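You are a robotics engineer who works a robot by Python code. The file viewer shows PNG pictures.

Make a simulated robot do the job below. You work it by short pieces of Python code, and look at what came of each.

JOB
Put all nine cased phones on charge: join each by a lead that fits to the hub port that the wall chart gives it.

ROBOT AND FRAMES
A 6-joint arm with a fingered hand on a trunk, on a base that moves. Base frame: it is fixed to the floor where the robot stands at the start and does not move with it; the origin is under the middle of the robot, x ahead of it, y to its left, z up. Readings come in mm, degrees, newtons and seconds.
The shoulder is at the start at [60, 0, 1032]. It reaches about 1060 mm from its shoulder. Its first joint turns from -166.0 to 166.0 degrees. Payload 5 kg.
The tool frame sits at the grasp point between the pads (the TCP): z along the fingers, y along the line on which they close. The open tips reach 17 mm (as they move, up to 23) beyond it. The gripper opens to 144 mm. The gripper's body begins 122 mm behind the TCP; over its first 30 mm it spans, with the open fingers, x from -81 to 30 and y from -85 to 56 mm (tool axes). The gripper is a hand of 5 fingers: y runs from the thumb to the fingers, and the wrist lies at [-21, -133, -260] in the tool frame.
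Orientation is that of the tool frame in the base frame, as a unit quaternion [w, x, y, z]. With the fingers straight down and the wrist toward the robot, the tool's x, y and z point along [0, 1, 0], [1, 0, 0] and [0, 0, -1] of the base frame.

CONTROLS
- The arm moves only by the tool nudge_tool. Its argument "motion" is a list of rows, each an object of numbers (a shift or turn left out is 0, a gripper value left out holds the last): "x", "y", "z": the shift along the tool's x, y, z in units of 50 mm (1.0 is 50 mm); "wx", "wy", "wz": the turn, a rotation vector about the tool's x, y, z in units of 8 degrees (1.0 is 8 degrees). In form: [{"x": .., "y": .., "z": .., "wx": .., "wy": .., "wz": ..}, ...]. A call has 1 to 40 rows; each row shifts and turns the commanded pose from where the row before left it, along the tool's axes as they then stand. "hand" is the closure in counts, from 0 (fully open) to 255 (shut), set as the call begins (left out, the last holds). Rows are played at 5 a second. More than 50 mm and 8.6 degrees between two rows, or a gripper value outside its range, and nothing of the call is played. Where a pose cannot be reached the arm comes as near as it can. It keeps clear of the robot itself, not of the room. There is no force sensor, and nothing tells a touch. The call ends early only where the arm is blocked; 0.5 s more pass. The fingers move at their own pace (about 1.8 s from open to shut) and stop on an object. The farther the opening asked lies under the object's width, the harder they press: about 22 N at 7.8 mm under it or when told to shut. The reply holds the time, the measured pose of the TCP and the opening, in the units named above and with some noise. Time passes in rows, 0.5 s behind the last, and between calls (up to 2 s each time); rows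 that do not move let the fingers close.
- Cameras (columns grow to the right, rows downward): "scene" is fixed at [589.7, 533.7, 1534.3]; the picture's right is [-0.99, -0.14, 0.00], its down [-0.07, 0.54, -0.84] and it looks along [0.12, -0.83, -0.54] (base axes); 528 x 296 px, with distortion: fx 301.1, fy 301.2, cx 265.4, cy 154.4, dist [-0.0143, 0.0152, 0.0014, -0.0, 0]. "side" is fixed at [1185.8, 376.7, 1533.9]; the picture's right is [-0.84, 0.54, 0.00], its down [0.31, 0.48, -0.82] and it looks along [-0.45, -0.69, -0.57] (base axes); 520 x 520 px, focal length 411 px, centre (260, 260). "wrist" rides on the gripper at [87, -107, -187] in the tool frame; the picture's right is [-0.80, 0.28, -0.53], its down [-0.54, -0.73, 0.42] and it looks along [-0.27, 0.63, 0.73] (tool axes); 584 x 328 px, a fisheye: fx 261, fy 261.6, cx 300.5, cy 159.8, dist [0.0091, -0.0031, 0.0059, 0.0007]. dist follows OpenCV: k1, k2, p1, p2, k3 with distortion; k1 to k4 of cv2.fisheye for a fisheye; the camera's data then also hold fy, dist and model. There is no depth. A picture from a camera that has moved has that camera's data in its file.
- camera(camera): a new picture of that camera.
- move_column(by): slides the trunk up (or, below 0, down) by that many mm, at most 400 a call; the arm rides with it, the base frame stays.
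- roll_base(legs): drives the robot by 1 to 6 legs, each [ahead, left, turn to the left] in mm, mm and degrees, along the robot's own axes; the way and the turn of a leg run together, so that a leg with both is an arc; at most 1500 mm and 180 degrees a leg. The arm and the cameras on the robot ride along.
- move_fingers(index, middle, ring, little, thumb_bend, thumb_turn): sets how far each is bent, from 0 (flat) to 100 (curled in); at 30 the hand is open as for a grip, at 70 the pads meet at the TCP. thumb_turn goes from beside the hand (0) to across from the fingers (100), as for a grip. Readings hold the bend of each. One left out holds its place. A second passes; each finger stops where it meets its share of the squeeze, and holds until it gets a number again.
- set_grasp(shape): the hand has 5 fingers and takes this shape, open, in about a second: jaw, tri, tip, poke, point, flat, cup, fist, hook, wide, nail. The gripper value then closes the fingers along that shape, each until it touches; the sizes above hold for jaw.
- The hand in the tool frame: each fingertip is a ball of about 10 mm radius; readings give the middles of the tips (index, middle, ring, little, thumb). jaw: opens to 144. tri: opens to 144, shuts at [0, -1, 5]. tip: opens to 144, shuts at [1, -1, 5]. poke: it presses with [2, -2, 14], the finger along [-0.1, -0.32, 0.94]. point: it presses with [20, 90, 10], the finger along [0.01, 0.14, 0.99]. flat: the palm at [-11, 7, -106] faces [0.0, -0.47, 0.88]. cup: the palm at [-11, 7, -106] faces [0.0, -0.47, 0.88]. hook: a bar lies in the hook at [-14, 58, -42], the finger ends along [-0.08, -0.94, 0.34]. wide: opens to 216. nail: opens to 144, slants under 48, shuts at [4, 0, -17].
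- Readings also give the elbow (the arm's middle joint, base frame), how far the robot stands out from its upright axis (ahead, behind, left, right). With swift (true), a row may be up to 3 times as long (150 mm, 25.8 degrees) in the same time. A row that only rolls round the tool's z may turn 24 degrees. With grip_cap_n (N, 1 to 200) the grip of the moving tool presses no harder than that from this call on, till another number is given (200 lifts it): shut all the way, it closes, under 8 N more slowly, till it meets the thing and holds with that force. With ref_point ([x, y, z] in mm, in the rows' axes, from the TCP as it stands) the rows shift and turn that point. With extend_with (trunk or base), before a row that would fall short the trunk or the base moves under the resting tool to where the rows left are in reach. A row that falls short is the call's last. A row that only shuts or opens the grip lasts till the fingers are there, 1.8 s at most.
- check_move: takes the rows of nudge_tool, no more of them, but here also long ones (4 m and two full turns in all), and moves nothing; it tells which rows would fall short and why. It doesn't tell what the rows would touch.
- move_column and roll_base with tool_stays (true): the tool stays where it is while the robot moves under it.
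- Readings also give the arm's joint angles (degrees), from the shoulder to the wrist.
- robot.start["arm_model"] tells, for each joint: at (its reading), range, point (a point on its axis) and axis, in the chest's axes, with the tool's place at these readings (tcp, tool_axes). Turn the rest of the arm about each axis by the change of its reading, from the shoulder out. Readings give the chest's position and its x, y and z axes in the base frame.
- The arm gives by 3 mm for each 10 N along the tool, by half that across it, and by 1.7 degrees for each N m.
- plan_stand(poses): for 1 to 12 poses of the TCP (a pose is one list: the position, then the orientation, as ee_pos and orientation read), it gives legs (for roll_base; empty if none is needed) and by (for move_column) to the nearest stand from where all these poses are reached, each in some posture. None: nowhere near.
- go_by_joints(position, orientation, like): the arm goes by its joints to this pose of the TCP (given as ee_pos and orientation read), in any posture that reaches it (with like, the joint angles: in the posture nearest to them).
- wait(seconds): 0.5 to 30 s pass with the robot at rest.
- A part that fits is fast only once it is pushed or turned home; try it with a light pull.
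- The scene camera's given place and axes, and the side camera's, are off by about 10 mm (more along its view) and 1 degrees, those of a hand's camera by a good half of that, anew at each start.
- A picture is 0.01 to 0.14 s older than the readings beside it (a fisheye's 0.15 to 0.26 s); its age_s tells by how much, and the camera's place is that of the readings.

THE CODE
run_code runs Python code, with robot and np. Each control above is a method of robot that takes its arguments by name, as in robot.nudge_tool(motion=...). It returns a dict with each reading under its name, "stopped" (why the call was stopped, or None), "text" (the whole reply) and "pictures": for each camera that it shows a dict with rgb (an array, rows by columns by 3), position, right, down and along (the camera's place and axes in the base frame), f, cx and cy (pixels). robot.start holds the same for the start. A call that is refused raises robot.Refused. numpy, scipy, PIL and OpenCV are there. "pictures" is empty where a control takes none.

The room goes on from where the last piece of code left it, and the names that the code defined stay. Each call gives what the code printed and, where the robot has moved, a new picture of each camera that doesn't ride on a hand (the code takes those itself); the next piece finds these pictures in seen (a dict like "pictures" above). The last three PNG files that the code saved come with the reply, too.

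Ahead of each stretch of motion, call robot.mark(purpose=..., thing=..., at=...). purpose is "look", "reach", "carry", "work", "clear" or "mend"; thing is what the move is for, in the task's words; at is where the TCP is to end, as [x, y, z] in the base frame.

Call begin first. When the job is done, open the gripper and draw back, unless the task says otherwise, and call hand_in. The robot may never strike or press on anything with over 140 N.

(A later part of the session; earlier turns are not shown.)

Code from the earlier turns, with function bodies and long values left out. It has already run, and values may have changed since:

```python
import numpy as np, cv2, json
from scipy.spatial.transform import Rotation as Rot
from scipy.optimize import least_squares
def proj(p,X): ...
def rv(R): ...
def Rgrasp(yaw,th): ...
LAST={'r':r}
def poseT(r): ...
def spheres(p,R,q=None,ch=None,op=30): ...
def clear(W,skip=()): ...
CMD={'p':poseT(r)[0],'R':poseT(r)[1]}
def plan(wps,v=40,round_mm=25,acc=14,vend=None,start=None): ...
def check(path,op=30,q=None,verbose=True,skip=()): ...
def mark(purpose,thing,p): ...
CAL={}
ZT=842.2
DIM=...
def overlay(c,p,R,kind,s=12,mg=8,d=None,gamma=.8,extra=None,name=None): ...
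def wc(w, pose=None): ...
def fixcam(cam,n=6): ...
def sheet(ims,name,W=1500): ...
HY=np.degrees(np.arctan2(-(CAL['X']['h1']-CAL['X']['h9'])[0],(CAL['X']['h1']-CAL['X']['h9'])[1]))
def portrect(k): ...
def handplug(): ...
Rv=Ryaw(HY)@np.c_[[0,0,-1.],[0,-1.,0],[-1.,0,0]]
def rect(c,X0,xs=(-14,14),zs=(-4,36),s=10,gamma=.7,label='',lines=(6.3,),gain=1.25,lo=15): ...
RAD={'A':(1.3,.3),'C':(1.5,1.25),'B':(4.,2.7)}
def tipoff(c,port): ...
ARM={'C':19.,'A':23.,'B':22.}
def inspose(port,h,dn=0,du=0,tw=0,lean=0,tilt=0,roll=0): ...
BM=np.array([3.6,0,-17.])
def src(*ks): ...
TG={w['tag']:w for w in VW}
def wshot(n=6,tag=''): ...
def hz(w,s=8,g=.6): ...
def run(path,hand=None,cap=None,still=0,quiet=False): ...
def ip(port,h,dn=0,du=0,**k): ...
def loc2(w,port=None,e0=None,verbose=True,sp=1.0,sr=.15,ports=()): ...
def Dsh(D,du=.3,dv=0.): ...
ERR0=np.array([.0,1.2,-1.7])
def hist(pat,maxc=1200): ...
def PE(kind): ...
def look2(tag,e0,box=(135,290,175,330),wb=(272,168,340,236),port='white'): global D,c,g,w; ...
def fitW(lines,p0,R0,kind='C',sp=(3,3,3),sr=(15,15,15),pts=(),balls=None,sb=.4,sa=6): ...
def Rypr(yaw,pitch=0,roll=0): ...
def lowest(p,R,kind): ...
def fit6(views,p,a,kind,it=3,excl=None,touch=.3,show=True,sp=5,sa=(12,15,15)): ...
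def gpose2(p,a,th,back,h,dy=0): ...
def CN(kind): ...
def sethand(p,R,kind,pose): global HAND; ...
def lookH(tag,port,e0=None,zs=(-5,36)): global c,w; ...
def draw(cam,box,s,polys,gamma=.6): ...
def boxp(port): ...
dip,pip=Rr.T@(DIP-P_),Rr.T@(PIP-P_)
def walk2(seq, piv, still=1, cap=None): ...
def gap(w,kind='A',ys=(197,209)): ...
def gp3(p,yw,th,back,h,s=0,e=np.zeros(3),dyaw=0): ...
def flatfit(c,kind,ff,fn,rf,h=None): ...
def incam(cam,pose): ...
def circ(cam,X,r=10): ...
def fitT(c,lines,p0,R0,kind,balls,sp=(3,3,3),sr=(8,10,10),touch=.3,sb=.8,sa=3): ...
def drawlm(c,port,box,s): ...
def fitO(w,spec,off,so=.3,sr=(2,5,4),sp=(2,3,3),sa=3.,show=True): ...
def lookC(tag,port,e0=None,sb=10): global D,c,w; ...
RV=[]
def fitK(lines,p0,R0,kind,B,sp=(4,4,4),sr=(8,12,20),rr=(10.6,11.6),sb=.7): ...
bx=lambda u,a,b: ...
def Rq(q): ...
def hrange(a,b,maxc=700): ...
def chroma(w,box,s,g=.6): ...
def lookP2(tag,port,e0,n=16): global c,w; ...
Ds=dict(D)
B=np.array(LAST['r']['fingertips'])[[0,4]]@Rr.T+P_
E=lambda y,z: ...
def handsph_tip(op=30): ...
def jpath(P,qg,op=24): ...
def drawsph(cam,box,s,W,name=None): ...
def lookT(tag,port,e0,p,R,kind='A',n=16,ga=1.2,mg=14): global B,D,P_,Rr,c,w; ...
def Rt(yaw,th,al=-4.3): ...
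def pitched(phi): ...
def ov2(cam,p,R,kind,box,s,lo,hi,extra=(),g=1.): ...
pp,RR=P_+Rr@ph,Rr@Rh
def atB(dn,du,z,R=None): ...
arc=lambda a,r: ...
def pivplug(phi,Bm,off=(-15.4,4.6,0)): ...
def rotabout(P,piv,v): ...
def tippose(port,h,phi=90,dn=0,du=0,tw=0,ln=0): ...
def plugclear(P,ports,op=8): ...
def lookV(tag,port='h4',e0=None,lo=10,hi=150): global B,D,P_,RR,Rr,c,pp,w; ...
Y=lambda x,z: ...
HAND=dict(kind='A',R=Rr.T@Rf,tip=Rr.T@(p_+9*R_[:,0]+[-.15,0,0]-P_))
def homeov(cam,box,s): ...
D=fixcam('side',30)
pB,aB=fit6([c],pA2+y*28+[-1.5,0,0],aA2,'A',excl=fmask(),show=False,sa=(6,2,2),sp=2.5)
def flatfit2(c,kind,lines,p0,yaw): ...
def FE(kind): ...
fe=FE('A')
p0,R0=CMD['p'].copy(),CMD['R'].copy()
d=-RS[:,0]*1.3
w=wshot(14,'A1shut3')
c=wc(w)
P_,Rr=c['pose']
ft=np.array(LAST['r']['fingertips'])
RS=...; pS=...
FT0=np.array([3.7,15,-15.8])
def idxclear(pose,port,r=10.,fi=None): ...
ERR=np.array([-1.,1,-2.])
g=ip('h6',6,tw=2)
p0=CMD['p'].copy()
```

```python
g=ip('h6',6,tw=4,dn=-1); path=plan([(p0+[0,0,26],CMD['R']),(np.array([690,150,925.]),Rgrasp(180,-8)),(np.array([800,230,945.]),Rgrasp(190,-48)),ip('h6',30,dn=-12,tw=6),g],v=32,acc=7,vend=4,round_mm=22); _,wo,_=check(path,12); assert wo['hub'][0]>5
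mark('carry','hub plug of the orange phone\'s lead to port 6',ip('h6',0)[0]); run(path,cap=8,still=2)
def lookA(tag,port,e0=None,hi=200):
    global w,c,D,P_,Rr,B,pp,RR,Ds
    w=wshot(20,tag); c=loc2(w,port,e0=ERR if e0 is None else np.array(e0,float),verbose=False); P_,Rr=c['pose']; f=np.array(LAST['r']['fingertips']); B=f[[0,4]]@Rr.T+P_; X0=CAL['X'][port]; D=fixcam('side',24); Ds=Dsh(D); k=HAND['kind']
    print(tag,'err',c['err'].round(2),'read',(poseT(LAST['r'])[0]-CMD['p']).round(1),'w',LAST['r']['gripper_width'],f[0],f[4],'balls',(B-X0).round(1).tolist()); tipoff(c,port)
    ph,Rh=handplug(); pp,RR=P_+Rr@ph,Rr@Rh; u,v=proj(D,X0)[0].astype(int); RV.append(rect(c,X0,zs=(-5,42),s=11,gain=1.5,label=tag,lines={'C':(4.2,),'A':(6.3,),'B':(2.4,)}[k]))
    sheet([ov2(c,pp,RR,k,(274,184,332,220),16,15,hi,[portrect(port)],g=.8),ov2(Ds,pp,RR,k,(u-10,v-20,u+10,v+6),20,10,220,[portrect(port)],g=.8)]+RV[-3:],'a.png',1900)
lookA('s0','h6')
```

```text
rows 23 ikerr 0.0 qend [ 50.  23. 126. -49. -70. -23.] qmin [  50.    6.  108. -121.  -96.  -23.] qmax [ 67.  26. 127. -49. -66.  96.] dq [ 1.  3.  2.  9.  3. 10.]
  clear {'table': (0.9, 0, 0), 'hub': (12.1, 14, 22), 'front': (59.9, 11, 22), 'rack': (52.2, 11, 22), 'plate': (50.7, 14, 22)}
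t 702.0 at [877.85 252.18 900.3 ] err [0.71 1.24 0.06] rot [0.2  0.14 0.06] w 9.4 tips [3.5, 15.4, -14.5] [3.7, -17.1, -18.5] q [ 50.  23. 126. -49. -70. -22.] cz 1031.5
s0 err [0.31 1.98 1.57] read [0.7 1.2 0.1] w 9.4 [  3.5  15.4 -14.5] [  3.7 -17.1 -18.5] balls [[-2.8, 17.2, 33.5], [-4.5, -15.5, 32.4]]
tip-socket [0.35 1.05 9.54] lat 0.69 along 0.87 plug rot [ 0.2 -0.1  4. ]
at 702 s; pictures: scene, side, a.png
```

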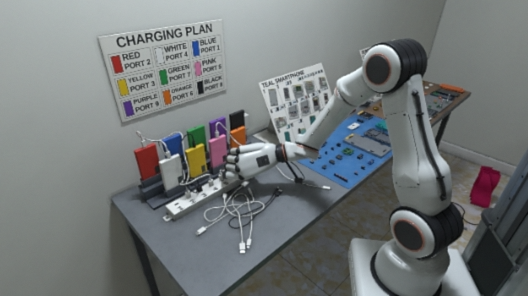

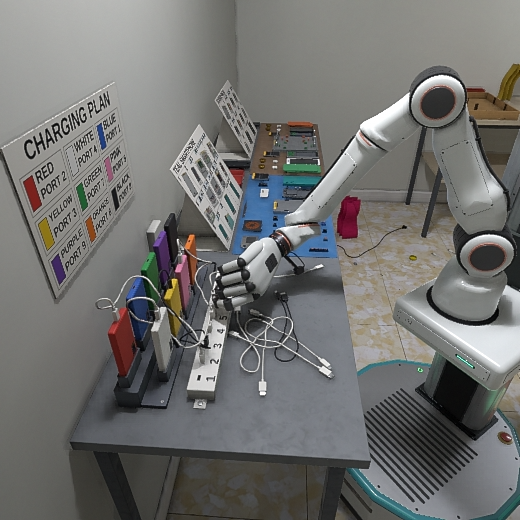

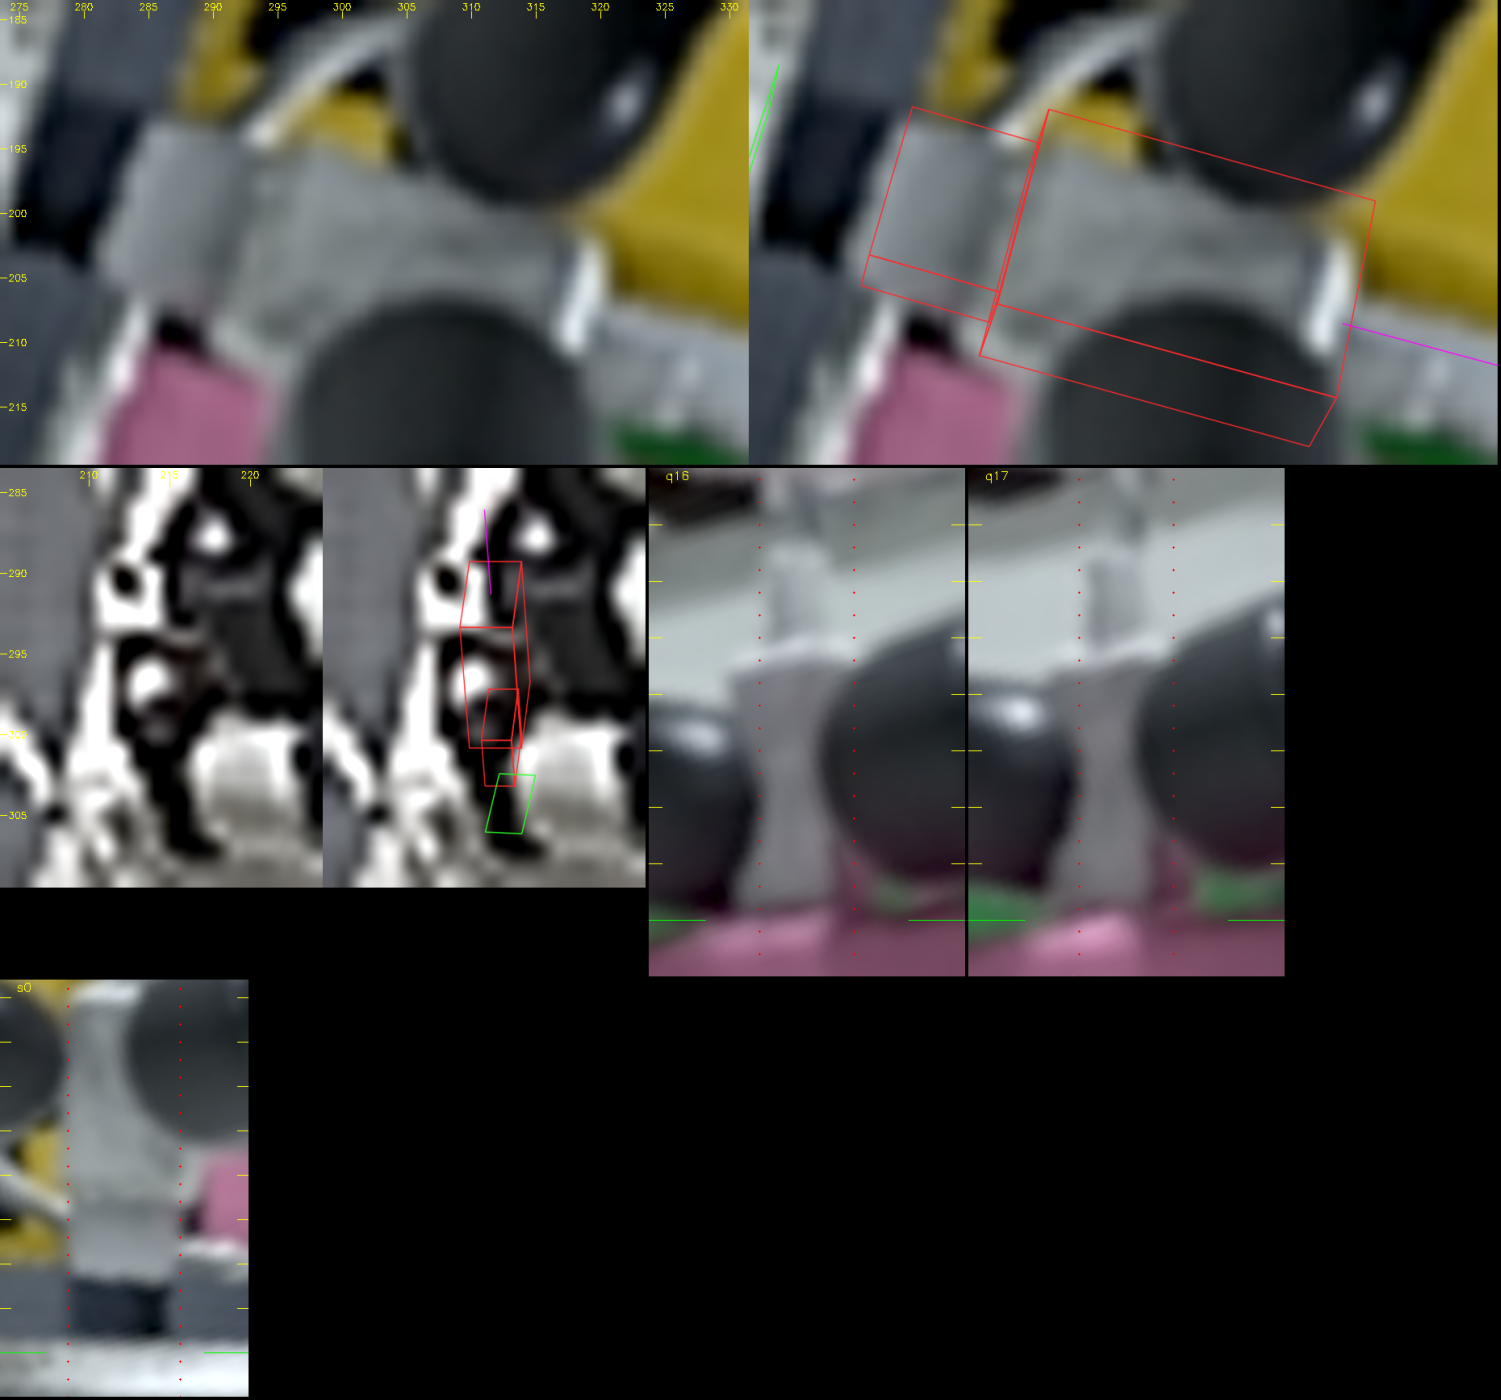

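```python
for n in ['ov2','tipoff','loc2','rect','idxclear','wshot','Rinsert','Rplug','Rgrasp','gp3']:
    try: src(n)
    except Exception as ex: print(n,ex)
print(DIM,ARM,RAD,HY,ERR0,BM)
ph,Rh=handplug(); X0=CAL['X']['h6']; u,v=proj(Ds,X0)[0].astype(int)
sheet([ov2(c,pp,RR,'A',(274,184,332,220),16,15,200,[portrect('h6')],g=.8),ov2(Ds,pp,RR,'A',(u-10,v-20,u+10,v+6),20,10,220,[portrect('h6')],g=.8)]+RV[-1:],'a.png',1900)
```

```text
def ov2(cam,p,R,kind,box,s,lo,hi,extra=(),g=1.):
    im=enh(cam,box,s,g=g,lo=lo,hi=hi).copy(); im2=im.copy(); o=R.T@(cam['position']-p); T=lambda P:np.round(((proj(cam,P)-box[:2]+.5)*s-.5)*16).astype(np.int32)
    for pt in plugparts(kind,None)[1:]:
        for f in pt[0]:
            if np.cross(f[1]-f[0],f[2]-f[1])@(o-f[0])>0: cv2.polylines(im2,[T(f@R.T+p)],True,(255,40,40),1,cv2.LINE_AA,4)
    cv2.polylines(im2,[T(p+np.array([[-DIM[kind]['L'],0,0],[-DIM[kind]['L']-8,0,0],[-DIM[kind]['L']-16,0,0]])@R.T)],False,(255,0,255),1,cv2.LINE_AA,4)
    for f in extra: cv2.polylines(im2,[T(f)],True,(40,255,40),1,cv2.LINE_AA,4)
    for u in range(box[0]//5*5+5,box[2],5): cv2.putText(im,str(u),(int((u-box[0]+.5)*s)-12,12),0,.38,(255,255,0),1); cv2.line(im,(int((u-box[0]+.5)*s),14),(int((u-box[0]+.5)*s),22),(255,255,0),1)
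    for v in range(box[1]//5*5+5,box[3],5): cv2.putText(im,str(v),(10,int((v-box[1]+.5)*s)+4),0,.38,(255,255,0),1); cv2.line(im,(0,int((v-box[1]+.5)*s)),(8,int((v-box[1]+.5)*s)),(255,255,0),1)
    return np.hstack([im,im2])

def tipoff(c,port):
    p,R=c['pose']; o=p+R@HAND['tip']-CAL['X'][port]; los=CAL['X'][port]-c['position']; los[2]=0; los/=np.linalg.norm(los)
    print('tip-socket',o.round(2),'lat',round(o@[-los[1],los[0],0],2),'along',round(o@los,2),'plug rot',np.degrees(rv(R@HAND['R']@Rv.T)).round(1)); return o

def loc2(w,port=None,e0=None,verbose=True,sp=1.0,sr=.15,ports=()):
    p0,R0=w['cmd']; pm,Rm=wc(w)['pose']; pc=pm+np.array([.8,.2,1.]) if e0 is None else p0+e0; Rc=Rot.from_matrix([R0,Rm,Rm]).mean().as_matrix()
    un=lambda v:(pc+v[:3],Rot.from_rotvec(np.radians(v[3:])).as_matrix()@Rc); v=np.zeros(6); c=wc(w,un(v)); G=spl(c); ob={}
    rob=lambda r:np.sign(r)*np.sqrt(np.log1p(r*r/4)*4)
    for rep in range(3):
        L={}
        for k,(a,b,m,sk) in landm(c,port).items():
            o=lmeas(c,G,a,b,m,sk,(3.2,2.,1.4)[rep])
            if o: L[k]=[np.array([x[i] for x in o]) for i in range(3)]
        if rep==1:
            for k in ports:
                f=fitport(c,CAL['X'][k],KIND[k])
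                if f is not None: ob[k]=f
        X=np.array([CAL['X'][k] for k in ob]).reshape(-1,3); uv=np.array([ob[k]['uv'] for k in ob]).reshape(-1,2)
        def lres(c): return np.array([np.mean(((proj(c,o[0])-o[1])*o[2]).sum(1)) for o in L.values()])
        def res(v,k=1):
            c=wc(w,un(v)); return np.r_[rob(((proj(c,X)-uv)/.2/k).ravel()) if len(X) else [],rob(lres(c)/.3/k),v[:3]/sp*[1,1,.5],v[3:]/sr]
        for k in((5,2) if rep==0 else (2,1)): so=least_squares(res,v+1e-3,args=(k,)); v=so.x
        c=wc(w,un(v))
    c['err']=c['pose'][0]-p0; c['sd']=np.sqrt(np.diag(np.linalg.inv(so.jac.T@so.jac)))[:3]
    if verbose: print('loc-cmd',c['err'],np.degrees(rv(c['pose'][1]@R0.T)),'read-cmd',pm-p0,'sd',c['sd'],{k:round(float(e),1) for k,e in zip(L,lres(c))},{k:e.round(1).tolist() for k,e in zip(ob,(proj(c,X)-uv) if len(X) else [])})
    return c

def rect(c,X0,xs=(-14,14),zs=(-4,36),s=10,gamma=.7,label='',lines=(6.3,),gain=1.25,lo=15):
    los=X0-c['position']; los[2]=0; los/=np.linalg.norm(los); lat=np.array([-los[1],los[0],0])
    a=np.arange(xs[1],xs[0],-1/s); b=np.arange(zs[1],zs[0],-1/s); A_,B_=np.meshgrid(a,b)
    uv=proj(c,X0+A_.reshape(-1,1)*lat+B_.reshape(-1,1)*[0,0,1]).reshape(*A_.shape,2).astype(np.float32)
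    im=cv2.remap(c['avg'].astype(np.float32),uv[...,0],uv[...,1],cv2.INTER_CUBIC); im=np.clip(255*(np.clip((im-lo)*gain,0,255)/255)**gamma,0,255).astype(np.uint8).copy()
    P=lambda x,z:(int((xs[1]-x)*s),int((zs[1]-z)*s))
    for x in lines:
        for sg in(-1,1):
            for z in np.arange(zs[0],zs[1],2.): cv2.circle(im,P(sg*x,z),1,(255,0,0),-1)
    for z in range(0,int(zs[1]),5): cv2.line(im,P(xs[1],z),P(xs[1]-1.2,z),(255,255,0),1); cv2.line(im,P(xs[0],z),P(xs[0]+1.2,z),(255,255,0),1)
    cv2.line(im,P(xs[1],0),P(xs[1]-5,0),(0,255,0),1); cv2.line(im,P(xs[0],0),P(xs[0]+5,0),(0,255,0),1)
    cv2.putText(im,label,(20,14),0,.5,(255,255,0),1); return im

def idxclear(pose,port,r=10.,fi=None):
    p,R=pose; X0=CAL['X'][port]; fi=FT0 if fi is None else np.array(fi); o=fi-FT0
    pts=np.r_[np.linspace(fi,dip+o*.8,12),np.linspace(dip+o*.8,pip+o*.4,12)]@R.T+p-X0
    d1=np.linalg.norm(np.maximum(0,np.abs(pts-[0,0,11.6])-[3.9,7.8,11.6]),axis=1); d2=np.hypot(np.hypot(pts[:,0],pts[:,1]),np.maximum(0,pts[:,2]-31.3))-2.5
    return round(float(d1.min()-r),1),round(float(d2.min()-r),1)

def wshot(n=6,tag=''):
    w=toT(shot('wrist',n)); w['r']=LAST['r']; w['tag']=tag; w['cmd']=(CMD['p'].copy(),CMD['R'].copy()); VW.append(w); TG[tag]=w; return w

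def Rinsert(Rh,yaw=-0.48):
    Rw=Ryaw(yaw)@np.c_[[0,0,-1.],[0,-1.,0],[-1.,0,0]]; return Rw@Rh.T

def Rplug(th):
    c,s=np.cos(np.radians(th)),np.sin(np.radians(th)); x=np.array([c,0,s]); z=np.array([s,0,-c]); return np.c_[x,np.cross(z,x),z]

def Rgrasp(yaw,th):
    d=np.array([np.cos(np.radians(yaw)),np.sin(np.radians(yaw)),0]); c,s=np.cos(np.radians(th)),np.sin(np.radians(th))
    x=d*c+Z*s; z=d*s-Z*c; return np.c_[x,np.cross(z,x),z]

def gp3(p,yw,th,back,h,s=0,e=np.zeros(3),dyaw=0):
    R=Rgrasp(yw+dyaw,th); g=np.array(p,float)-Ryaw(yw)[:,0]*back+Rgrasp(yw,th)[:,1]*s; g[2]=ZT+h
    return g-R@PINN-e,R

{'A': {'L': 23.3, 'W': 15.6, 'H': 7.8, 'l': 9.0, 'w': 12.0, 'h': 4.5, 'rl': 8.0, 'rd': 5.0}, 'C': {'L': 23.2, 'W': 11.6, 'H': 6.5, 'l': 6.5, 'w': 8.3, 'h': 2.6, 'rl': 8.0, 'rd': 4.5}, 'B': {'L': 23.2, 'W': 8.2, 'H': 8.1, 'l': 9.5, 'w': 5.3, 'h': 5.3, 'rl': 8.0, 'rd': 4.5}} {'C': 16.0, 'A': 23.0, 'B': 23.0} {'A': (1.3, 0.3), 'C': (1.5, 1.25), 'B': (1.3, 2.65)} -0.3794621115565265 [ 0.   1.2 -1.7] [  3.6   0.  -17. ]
at 702 s; pictures: a.png
```

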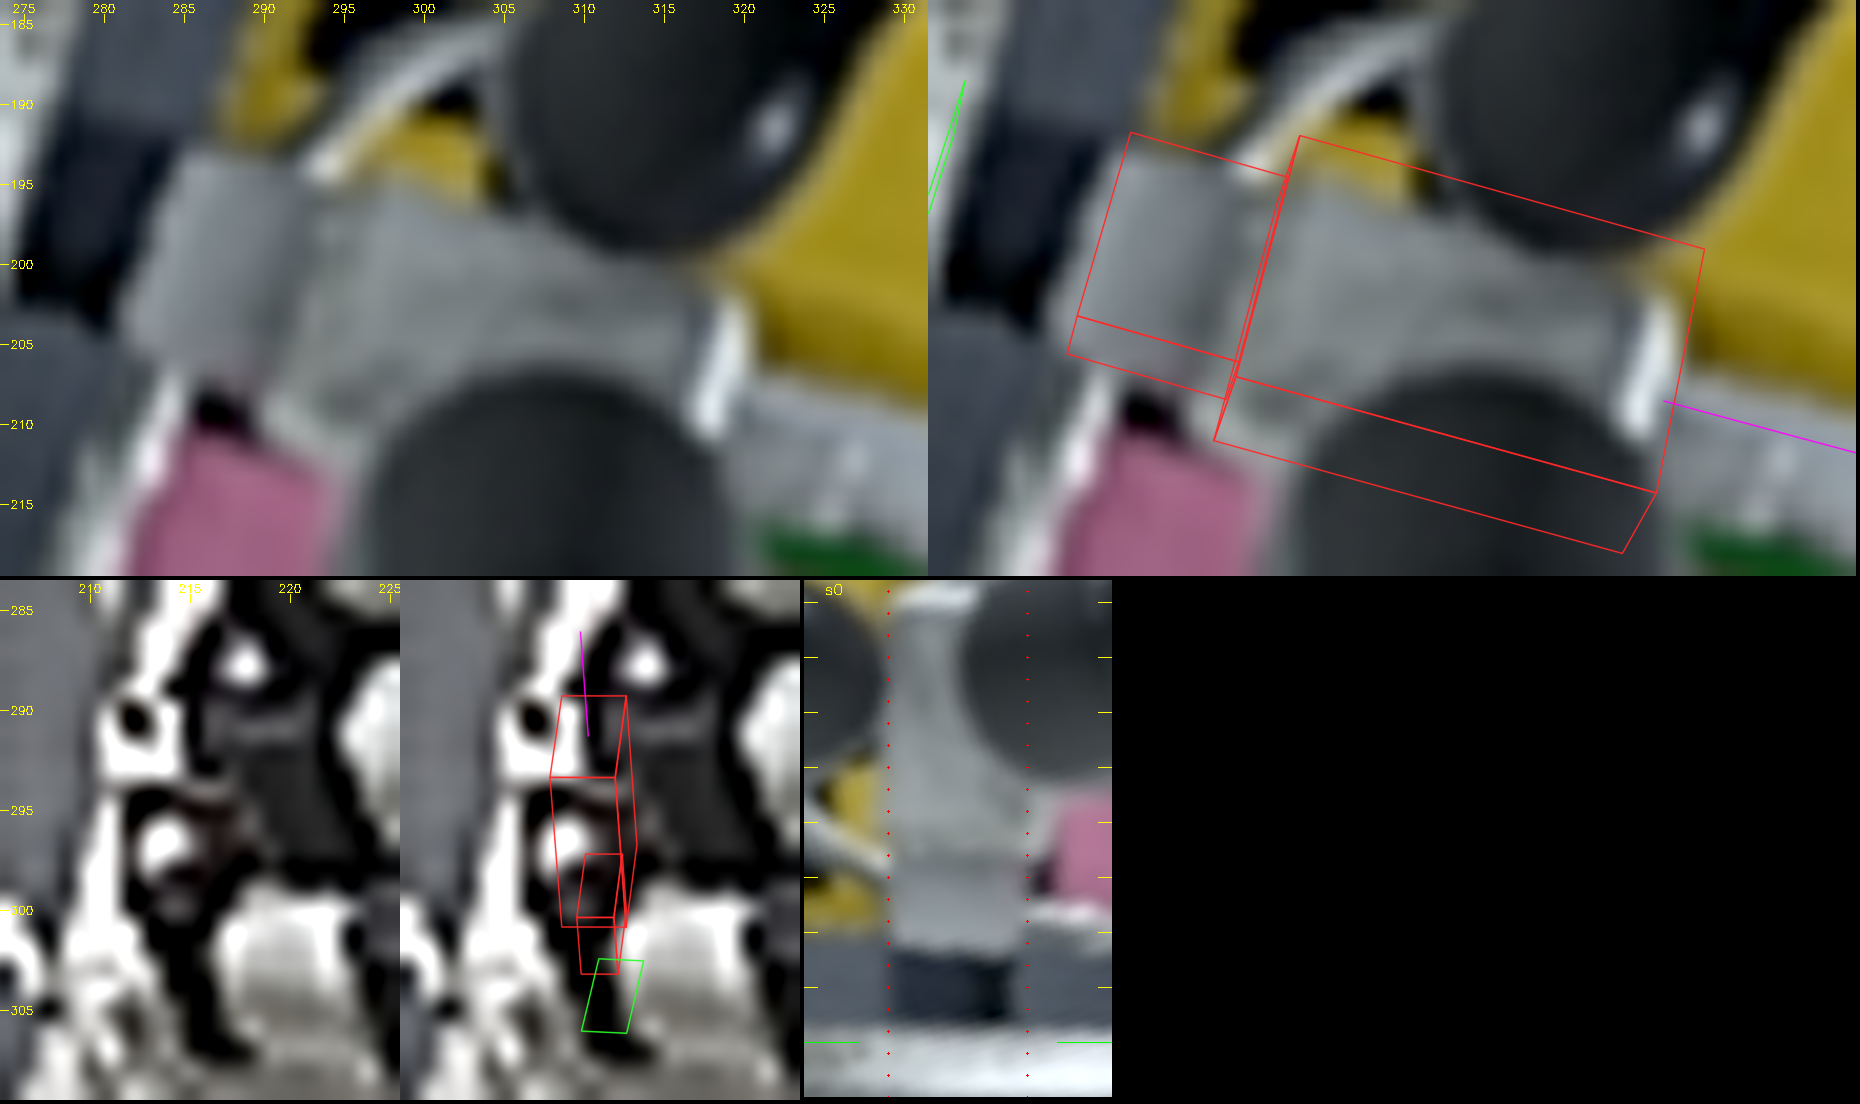

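```python
hist("'h5'",maxc=900)
```

```text
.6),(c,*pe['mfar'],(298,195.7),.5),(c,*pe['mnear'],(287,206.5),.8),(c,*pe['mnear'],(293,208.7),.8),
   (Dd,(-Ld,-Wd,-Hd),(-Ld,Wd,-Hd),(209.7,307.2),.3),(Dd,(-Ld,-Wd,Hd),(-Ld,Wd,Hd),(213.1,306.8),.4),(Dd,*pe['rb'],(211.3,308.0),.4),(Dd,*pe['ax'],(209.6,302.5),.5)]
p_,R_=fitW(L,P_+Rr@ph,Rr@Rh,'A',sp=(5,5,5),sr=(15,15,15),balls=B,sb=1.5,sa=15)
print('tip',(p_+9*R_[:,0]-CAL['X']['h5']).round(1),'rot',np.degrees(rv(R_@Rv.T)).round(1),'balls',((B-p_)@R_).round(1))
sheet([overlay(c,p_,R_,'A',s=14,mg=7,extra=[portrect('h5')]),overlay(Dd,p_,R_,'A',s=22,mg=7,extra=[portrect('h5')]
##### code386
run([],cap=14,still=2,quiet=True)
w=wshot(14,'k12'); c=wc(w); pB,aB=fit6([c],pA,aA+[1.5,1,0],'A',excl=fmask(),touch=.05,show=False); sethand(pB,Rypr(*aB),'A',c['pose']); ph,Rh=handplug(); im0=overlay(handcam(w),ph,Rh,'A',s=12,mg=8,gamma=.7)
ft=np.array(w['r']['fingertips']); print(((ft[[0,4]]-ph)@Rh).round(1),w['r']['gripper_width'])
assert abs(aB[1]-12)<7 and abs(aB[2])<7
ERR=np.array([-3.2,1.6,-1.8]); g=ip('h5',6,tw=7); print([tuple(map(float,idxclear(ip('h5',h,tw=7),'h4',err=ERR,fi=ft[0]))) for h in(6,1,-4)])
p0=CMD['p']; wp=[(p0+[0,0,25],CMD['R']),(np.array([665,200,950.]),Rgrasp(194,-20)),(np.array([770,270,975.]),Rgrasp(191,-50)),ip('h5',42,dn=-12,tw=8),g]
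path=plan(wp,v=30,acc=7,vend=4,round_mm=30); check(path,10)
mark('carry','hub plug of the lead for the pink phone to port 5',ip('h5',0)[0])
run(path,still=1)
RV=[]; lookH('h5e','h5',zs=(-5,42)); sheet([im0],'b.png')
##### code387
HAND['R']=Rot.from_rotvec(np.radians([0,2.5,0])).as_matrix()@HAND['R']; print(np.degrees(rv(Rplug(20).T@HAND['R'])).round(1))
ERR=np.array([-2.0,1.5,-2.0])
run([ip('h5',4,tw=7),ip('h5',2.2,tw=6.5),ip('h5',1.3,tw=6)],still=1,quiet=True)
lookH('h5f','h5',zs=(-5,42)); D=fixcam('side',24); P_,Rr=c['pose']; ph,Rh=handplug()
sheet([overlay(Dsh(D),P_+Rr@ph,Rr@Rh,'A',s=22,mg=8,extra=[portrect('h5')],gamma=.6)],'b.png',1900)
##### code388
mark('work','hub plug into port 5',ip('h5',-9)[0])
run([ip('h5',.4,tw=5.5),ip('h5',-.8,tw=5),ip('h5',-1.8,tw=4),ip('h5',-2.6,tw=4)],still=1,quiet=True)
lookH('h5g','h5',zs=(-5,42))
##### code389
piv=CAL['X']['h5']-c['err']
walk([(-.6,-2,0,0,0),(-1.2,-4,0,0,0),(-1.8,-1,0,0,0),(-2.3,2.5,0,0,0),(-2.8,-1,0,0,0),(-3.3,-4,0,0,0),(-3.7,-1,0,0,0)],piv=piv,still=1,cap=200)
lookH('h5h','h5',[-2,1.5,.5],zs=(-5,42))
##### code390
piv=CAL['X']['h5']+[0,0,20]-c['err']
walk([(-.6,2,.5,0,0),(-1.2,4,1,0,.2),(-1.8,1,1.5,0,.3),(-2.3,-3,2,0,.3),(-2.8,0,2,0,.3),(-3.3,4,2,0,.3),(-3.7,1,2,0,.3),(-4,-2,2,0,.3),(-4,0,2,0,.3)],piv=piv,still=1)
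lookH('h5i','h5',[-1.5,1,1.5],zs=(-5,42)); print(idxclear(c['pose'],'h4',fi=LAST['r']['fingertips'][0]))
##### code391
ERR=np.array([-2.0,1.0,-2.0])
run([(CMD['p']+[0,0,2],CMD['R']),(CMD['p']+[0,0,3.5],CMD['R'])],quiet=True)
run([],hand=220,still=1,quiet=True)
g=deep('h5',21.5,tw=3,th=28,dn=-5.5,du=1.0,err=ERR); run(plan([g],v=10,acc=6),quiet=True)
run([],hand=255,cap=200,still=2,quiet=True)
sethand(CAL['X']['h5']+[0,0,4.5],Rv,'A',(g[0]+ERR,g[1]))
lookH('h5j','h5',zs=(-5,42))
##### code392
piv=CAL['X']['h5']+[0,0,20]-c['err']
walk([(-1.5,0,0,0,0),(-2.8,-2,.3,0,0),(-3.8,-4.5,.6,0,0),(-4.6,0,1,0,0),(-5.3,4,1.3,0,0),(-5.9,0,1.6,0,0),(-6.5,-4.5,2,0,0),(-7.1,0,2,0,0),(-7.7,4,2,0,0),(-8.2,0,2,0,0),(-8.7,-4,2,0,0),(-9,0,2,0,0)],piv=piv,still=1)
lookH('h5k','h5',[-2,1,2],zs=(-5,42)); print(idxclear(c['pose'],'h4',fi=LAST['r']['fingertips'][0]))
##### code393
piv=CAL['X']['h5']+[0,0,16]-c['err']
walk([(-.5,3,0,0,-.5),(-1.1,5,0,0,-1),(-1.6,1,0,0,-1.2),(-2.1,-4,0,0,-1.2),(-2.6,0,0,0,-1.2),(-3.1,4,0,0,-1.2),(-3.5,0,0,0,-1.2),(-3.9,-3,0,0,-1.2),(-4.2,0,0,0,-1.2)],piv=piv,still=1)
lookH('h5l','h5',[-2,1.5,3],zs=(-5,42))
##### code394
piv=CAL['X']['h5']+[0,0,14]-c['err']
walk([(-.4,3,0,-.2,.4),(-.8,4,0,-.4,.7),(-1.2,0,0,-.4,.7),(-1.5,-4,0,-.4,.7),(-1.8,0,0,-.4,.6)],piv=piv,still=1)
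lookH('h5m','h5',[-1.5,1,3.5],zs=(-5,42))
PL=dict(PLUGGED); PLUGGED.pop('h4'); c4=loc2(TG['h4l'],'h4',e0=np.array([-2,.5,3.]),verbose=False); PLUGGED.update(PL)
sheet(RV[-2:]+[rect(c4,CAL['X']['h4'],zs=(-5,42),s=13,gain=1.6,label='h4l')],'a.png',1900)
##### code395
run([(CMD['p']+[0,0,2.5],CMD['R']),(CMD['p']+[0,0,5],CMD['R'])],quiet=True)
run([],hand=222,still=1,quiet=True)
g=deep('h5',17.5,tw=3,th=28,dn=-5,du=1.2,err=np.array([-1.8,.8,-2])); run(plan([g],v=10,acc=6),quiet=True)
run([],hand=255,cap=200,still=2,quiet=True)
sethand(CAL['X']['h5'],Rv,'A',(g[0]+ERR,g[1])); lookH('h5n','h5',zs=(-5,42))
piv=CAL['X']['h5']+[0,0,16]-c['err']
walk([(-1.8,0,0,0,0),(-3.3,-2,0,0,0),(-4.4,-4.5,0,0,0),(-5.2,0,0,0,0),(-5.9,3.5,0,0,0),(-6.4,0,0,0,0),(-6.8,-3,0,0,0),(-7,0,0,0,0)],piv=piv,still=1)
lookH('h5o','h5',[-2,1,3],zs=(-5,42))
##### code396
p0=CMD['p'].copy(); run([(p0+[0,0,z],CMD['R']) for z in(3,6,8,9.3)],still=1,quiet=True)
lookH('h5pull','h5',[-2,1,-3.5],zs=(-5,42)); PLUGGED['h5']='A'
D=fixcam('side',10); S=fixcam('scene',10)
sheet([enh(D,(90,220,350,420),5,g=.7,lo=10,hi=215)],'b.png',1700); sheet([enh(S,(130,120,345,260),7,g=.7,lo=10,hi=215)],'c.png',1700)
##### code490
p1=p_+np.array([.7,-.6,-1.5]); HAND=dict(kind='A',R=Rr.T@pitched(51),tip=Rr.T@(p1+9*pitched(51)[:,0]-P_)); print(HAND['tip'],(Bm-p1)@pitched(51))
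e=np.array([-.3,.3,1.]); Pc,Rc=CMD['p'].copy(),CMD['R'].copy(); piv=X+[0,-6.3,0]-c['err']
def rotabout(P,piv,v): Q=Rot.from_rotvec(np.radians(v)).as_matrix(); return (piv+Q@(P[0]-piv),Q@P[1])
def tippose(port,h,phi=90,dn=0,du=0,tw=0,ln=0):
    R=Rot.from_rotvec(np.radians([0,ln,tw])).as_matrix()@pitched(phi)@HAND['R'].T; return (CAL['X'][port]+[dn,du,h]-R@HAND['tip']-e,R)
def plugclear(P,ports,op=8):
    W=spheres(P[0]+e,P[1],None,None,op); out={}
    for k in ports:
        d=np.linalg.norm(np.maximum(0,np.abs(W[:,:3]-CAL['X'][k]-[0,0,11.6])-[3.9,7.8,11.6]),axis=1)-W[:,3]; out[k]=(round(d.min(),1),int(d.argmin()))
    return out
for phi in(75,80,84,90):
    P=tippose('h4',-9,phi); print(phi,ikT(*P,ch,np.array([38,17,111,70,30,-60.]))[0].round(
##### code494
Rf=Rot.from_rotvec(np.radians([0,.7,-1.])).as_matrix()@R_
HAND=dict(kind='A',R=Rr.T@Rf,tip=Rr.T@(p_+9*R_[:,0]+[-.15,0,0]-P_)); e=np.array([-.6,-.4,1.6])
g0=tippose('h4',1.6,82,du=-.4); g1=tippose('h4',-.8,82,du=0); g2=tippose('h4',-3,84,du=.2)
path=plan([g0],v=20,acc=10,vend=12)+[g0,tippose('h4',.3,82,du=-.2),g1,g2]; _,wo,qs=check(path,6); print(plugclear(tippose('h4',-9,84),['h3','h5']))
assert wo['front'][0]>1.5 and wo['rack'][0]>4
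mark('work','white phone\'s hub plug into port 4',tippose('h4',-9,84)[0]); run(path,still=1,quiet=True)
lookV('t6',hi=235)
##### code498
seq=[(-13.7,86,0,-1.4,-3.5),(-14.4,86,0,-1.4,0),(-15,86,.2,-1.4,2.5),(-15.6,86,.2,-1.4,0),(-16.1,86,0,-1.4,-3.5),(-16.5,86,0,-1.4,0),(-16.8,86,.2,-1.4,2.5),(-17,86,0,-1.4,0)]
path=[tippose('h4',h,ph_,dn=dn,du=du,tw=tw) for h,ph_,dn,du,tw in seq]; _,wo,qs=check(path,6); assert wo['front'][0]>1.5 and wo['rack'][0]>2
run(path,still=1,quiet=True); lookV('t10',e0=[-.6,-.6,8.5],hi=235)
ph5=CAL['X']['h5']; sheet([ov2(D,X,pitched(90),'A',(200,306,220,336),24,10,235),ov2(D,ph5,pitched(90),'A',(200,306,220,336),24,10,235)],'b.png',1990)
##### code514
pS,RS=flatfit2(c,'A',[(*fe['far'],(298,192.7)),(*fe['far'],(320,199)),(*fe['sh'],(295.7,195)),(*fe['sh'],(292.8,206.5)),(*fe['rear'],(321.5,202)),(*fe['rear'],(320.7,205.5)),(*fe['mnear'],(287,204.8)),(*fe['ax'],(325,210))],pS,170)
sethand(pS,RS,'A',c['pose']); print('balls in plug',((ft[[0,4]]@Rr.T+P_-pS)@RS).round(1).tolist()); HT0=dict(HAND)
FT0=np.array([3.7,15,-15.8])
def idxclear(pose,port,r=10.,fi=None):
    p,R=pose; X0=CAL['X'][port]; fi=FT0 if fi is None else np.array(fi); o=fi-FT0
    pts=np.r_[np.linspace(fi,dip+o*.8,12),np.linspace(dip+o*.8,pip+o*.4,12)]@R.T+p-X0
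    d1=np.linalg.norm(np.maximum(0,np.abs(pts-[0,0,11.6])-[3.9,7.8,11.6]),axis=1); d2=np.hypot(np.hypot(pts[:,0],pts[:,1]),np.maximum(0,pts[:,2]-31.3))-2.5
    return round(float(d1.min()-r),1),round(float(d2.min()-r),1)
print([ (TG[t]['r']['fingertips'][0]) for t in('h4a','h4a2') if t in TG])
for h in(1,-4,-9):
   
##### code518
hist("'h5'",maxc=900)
at 702 s; pictures: none, as the robot has not moved
```

```python
pe=PE('A'); Ld,Wd,Hd=23.3,7.8,3.9
L=[(c,*pe['far'],(298,195.0),.5),(c,*pe['far'],(303,197.2),.5),(c,*pe['far'],(319,201.8),.5),(c,*pe['mfar'],(286,192.8),.5),(c,*pe['mfar'],(291,194.2),.5),(c,*pe['mnear'],(283,205.8),.6),(c,*pe['mnear'],(286,207),.6),
   (c,*pe['te'],(284.6,194),.5),(c,*pe['te'],(281.4,203.5),.5),(c,*pe['near'],(290.5,210.8),.6),(c,*pe['near'],(293,212.2),.6),(c,*pe['fr'],(319.6,203),.7),(c,*pe['fr'],(318.0,210),.7),
   (Ds,(-Ld,-Wd,-Hd),(-Ld,Wd,-Hd),(210.7,291.5),.3),(Ds,(-Ld,-Wd,Hd),(-Ld,Wd,Hd),(214.4,291.5),.3),(Ds,*pe['rb'],(212.3,293.5),.4)]
p_,R_=fitK(L,pp,RR,'A',B,sp=(4,4,4),sr=(8,12,12),rr=(10.,10.),sb=.8)
X0=CAL['X']['h6']
print('tip',(p_+9*R_[:,0]-X0).round(1),'rot',np.degrees(rv(R_@Rv.T)).round(1),'balls',((B-p_)@R_).round(1))
print('model tip',(pp+9*RR[:,0]-X0).round(1),'rot',np.degrees(rv(RR@Rv.T)).round(1),'balls',((B-pp)@RR).round(1))
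sheet([ov2(c,p_,R_,'A',(274,184,332,220),16,15,200,[portrect('h6')],g=.8),ov2(Ds,p_,R_,'A',(u-10,v-20,u+10,v+6),20,10,255,[portrect('h6')],g=1)],'a.png',1900)
```

```text
v [ 1.6 -0.1 -0.9 -0.2  9.1  3.8] sd [1.8 1.2 0.3 2.6 4.4 7.3] res [-1.2 -1.8  0.8  0.2  1.1 -0.3 -0.4 -0.4  0.1  1.   0.2  0.4  0.4 -1.6  0.2  0.5  1.   2.4]
tip [0.6 0.8 8.8] rot [0.3 9.  7.8] balls [[-15.  -17.    5. ]
 [-13.4  15.2  10.7]]
model tip [0.4 1.1 9.5] rot [ 0.2 -0.1  4. ] balls [[-14.9 -16.4   2. ]
 [-13.9  16.1   5.8]]
at 702 s; pictures: a.png
```

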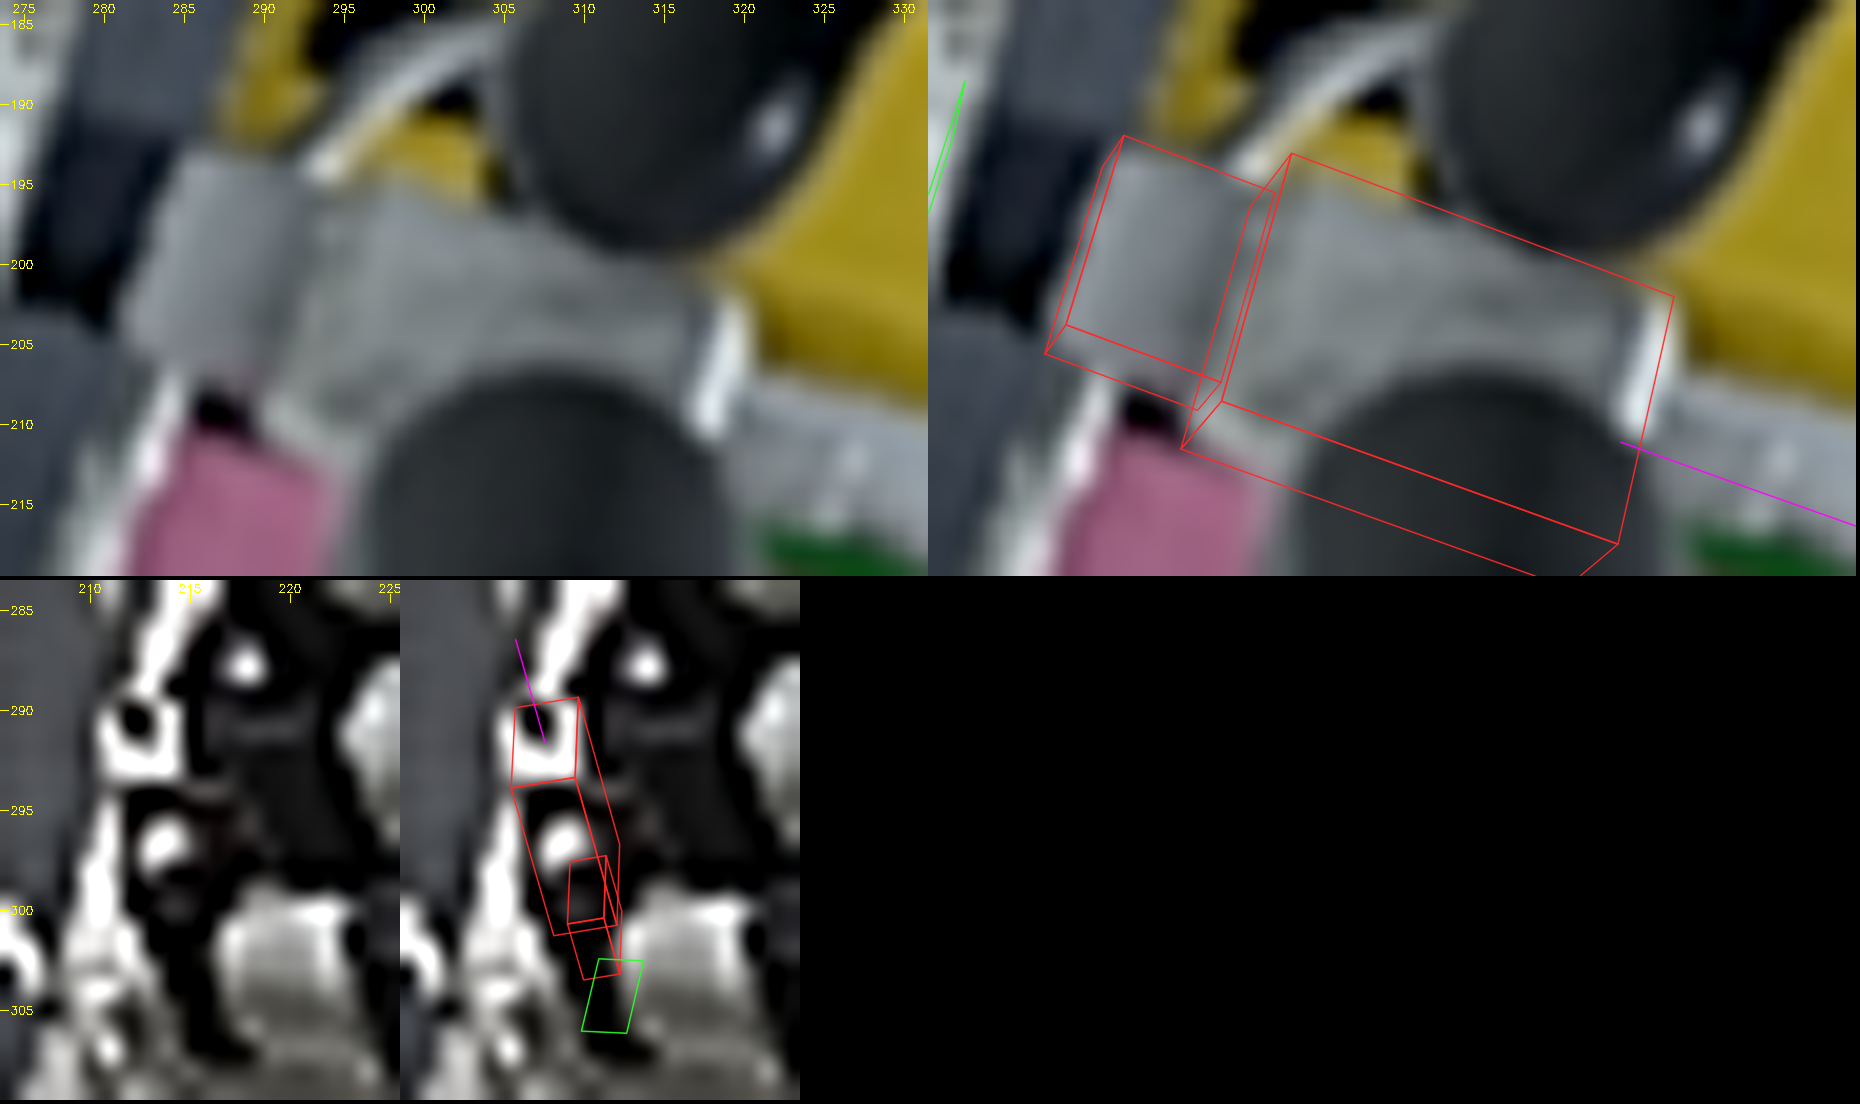

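```python
Rf=Rot.from_rotvec(np.radians([0.2,7.,4.5])).as_matrix()@Rv
tipw=p_+9*R_[:,0]+[.3,0,0]
sethand(tipw-9*Rf[:,0],Rf,'A',c['pose'])
ERR=np.array([.3,2.0,1.4]); fi=LAST['r']['fingertips'][0]; print(fi)
for tw in(0,2,4,6):
  for ln in(0,3):
    print(tw,ln,[idxclear((ip('h6',h,tw=tw,lean=ln)[0]+ERR,ip('h6',h,tw=tw,lean=ln)[1]),'h5',fi=fi) for h in(2,-1,-4)])
check([ip('h6',h,tw=4,lean=2) for h in(6,2,-4,-9)],1)
```

```text
tip [23.92 -3.03 -2.92] rot [-0.2 -3.8  4.1] pinch [ 1.9 -1.4 -9.3]
[3.5, 15.4, -14.5]
0 0 [(0.9, 1.9), (-0.8, 1.9), (-1.7, 1.9)]
0 3 [(0.4, 0.5), (-1.7, 0.4), (-3.0, 0.4)]
2 0 [(1.8, 3.3), (0.4, 3.3), (-0.5, 3.3)]
2 3 [(1.2, 1.9), (-0.6, 1.9), (-1.8, 1.9)]
4 0 [(2.7, 4.8), (1.4, 4.8), (0.8, 4.8)]
4 3 [(2.0, 3.4), (0.5, 3.3), (-0.5, 3.3)]
6 0 [(3.7, 6.3), (2.6, 6.2), (2.0, 6.2)]
6 3 [(3.0, 4.8), (1.6, 4.7), (0.7, 4.7)]
rows 4 ikerr 0.0 qend [ 50.  27. 128. -41. -77. -31.] qmin [ 50.  25. 128. -43. -77. -31.] qmax [ 50.  27. 128. -41. -76. -29.] dq [0. 1. 0. 0. 0. 1.]
  clear {'table': (-16.1, 77, 3), 'hub': (-6.7, 14, 3), 'front': (63.1, 11, 0), 'rack': (54.1, 11, 2), 'plate': (39.6, 11, 3)}
at 702 s; pictures: none, as the robot has not moved
```

```python
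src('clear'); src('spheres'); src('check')
for ln in(0,3,5,7,9):
    for h in(1,-4):
        P=ip('h6',h,tw=4,lean=ln); W=spheres(P[0]+ERR,P[1],None,None,10); i=np.argmin(W[:,2]-W[:,3]); print(ln,h,'pitch',np.degrees(np.arcsin(-P[1][2,2])).round(1),i,W[i].round(0),'77:',W[77].round(0),check([P],verbose=False)[1])
```

```text
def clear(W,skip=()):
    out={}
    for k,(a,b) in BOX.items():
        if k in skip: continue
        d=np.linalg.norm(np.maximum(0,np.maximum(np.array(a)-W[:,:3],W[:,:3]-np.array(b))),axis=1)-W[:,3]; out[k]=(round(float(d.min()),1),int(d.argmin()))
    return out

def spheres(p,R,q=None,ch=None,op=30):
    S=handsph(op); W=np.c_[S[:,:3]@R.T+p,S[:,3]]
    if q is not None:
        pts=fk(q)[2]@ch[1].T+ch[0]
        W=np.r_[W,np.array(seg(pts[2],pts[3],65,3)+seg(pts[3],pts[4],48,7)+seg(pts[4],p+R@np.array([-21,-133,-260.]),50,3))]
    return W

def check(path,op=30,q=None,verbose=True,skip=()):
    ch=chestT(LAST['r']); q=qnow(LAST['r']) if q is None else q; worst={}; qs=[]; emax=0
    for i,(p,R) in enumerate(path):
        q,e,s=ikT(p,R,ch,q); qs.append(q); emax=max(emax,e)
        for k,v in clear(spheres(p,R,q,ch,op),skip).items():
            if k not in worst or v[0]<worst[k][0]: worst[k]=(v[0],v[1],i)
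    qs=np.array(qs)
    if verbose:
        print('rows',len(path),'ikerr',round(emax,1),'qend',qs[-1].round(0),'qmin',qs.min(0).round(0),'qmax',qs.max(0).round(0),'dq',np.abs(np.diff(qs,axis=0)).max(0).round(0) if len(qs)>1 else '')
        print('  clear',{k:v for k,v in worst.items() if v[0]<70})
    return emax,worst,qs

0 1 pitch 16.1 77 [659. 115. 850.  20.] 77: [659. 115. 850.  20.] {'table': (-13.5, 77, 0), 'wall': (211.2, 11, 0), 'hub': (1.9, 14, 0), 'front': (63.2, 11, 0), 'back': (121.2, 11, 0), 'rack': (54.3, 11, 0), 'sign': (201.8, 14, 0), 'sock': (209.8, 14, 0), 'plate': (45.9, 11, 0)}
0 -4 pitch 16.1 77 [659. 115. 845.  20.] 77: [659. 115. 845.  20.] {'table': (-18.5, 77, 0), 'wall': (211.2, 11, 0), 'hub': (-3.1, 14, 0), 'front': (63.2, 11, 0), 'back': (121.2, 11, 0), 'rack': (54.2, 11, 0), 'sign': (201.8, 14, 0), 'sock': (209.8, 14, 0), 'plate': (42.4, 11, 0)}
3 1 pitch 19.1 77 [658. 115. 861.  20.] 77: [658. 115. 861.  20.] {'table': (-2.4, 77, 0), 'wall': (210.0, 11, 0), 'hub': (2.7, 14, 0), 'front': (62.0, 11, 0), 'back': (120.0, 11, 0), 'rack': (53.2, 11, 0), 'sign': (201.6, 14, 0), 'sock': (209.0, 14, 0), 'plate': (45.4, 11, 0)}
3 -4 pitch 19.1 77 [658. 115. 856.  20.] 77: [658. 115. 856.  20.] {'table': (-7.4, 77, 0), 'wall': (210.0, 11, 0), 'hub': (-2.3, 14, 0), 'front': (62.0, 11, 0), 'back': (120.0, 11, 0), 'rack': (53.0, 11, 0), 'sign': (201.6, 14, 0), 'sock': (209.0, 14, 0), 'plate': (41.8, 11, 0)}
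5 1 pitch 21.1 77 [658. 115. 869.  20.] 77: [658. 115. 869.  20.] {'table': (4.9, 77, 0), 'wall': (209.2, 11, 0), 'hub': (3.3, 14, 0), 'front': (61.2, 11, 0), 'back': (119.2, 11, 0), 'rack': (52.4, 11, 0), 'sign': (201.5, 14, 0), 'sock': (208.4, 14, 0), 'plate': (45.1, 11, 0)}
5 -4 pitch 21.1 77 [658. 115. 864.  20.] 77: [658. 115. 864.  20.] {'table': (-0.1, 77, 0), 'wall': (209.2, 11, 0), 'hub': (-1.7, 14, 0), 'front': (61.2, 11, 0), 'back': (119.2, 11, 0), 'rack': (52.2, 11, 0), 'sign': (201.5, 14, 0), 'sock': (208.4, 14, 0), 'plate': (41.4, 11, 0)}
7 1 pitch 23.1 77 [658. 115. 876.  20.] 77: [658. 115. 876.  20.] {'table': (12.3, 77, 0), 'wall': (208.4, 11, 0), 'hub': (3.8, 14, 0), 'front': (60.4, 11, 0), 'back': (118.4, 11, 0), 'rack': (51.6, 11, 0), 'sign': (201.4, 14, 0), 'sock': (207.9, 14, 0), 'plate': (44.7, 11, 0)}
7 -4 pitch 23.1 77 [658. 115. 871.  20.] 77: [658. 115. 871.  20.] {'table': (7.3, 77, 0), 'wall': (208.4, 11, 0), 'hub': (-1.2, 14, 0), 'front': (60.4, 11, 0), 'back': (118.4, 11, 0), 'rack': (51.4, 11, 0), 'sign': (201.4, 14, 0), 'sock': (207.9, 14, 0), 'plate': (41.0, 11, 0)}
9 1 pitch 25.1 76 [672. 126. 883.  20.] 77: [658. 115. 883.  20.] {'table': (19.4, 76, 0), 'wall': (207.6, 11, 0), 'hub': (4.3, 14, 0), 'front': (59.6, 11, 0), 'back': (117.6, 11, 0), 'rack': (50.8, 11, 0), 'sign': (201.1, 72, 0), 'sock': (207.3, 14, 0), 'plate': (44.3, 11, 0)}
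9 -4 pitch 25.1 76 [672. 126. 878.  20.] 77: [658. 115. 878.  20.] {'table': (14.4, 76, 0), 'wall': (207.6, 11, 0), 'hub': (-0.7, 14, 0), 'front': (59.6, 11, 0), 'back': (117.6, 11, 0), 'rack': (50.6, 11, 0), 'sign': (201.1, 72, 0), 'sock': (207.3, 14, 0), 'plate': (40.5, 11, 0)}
at 702 s; pictures: none, as the robot has not moved
```

```python
mark('carry',"hub plug of the orange phone's lead to port 6",ip('h6',0,lean=6.5,tw=3)[0])
path=[ip('h6',6,tw=3.5,lean=6.5),ip('h6',3.2,tw=3,lean=6.5),ip('h6',1.6,tw=3,lean=6.5)]
run(path,still=1,quiet=True)
lookA('s1','h6')
```

```text
s1 err [-0.    1.88  4.35] read [-0.2  1.  -0.7] w 9.4 [  3.5  15.4 -14.5] [  3.7 -17.1 -18.5] balls [[-3.7, 16.5, 29.1], [-6.3, -16.2, 28.1]]
tip-socket [-0.27 -0.08  4.53] lat 0.08 along -0.27 plug rot [0.1 6.4 3. ]
at 703 s; pictures: scene, side, a.png
```

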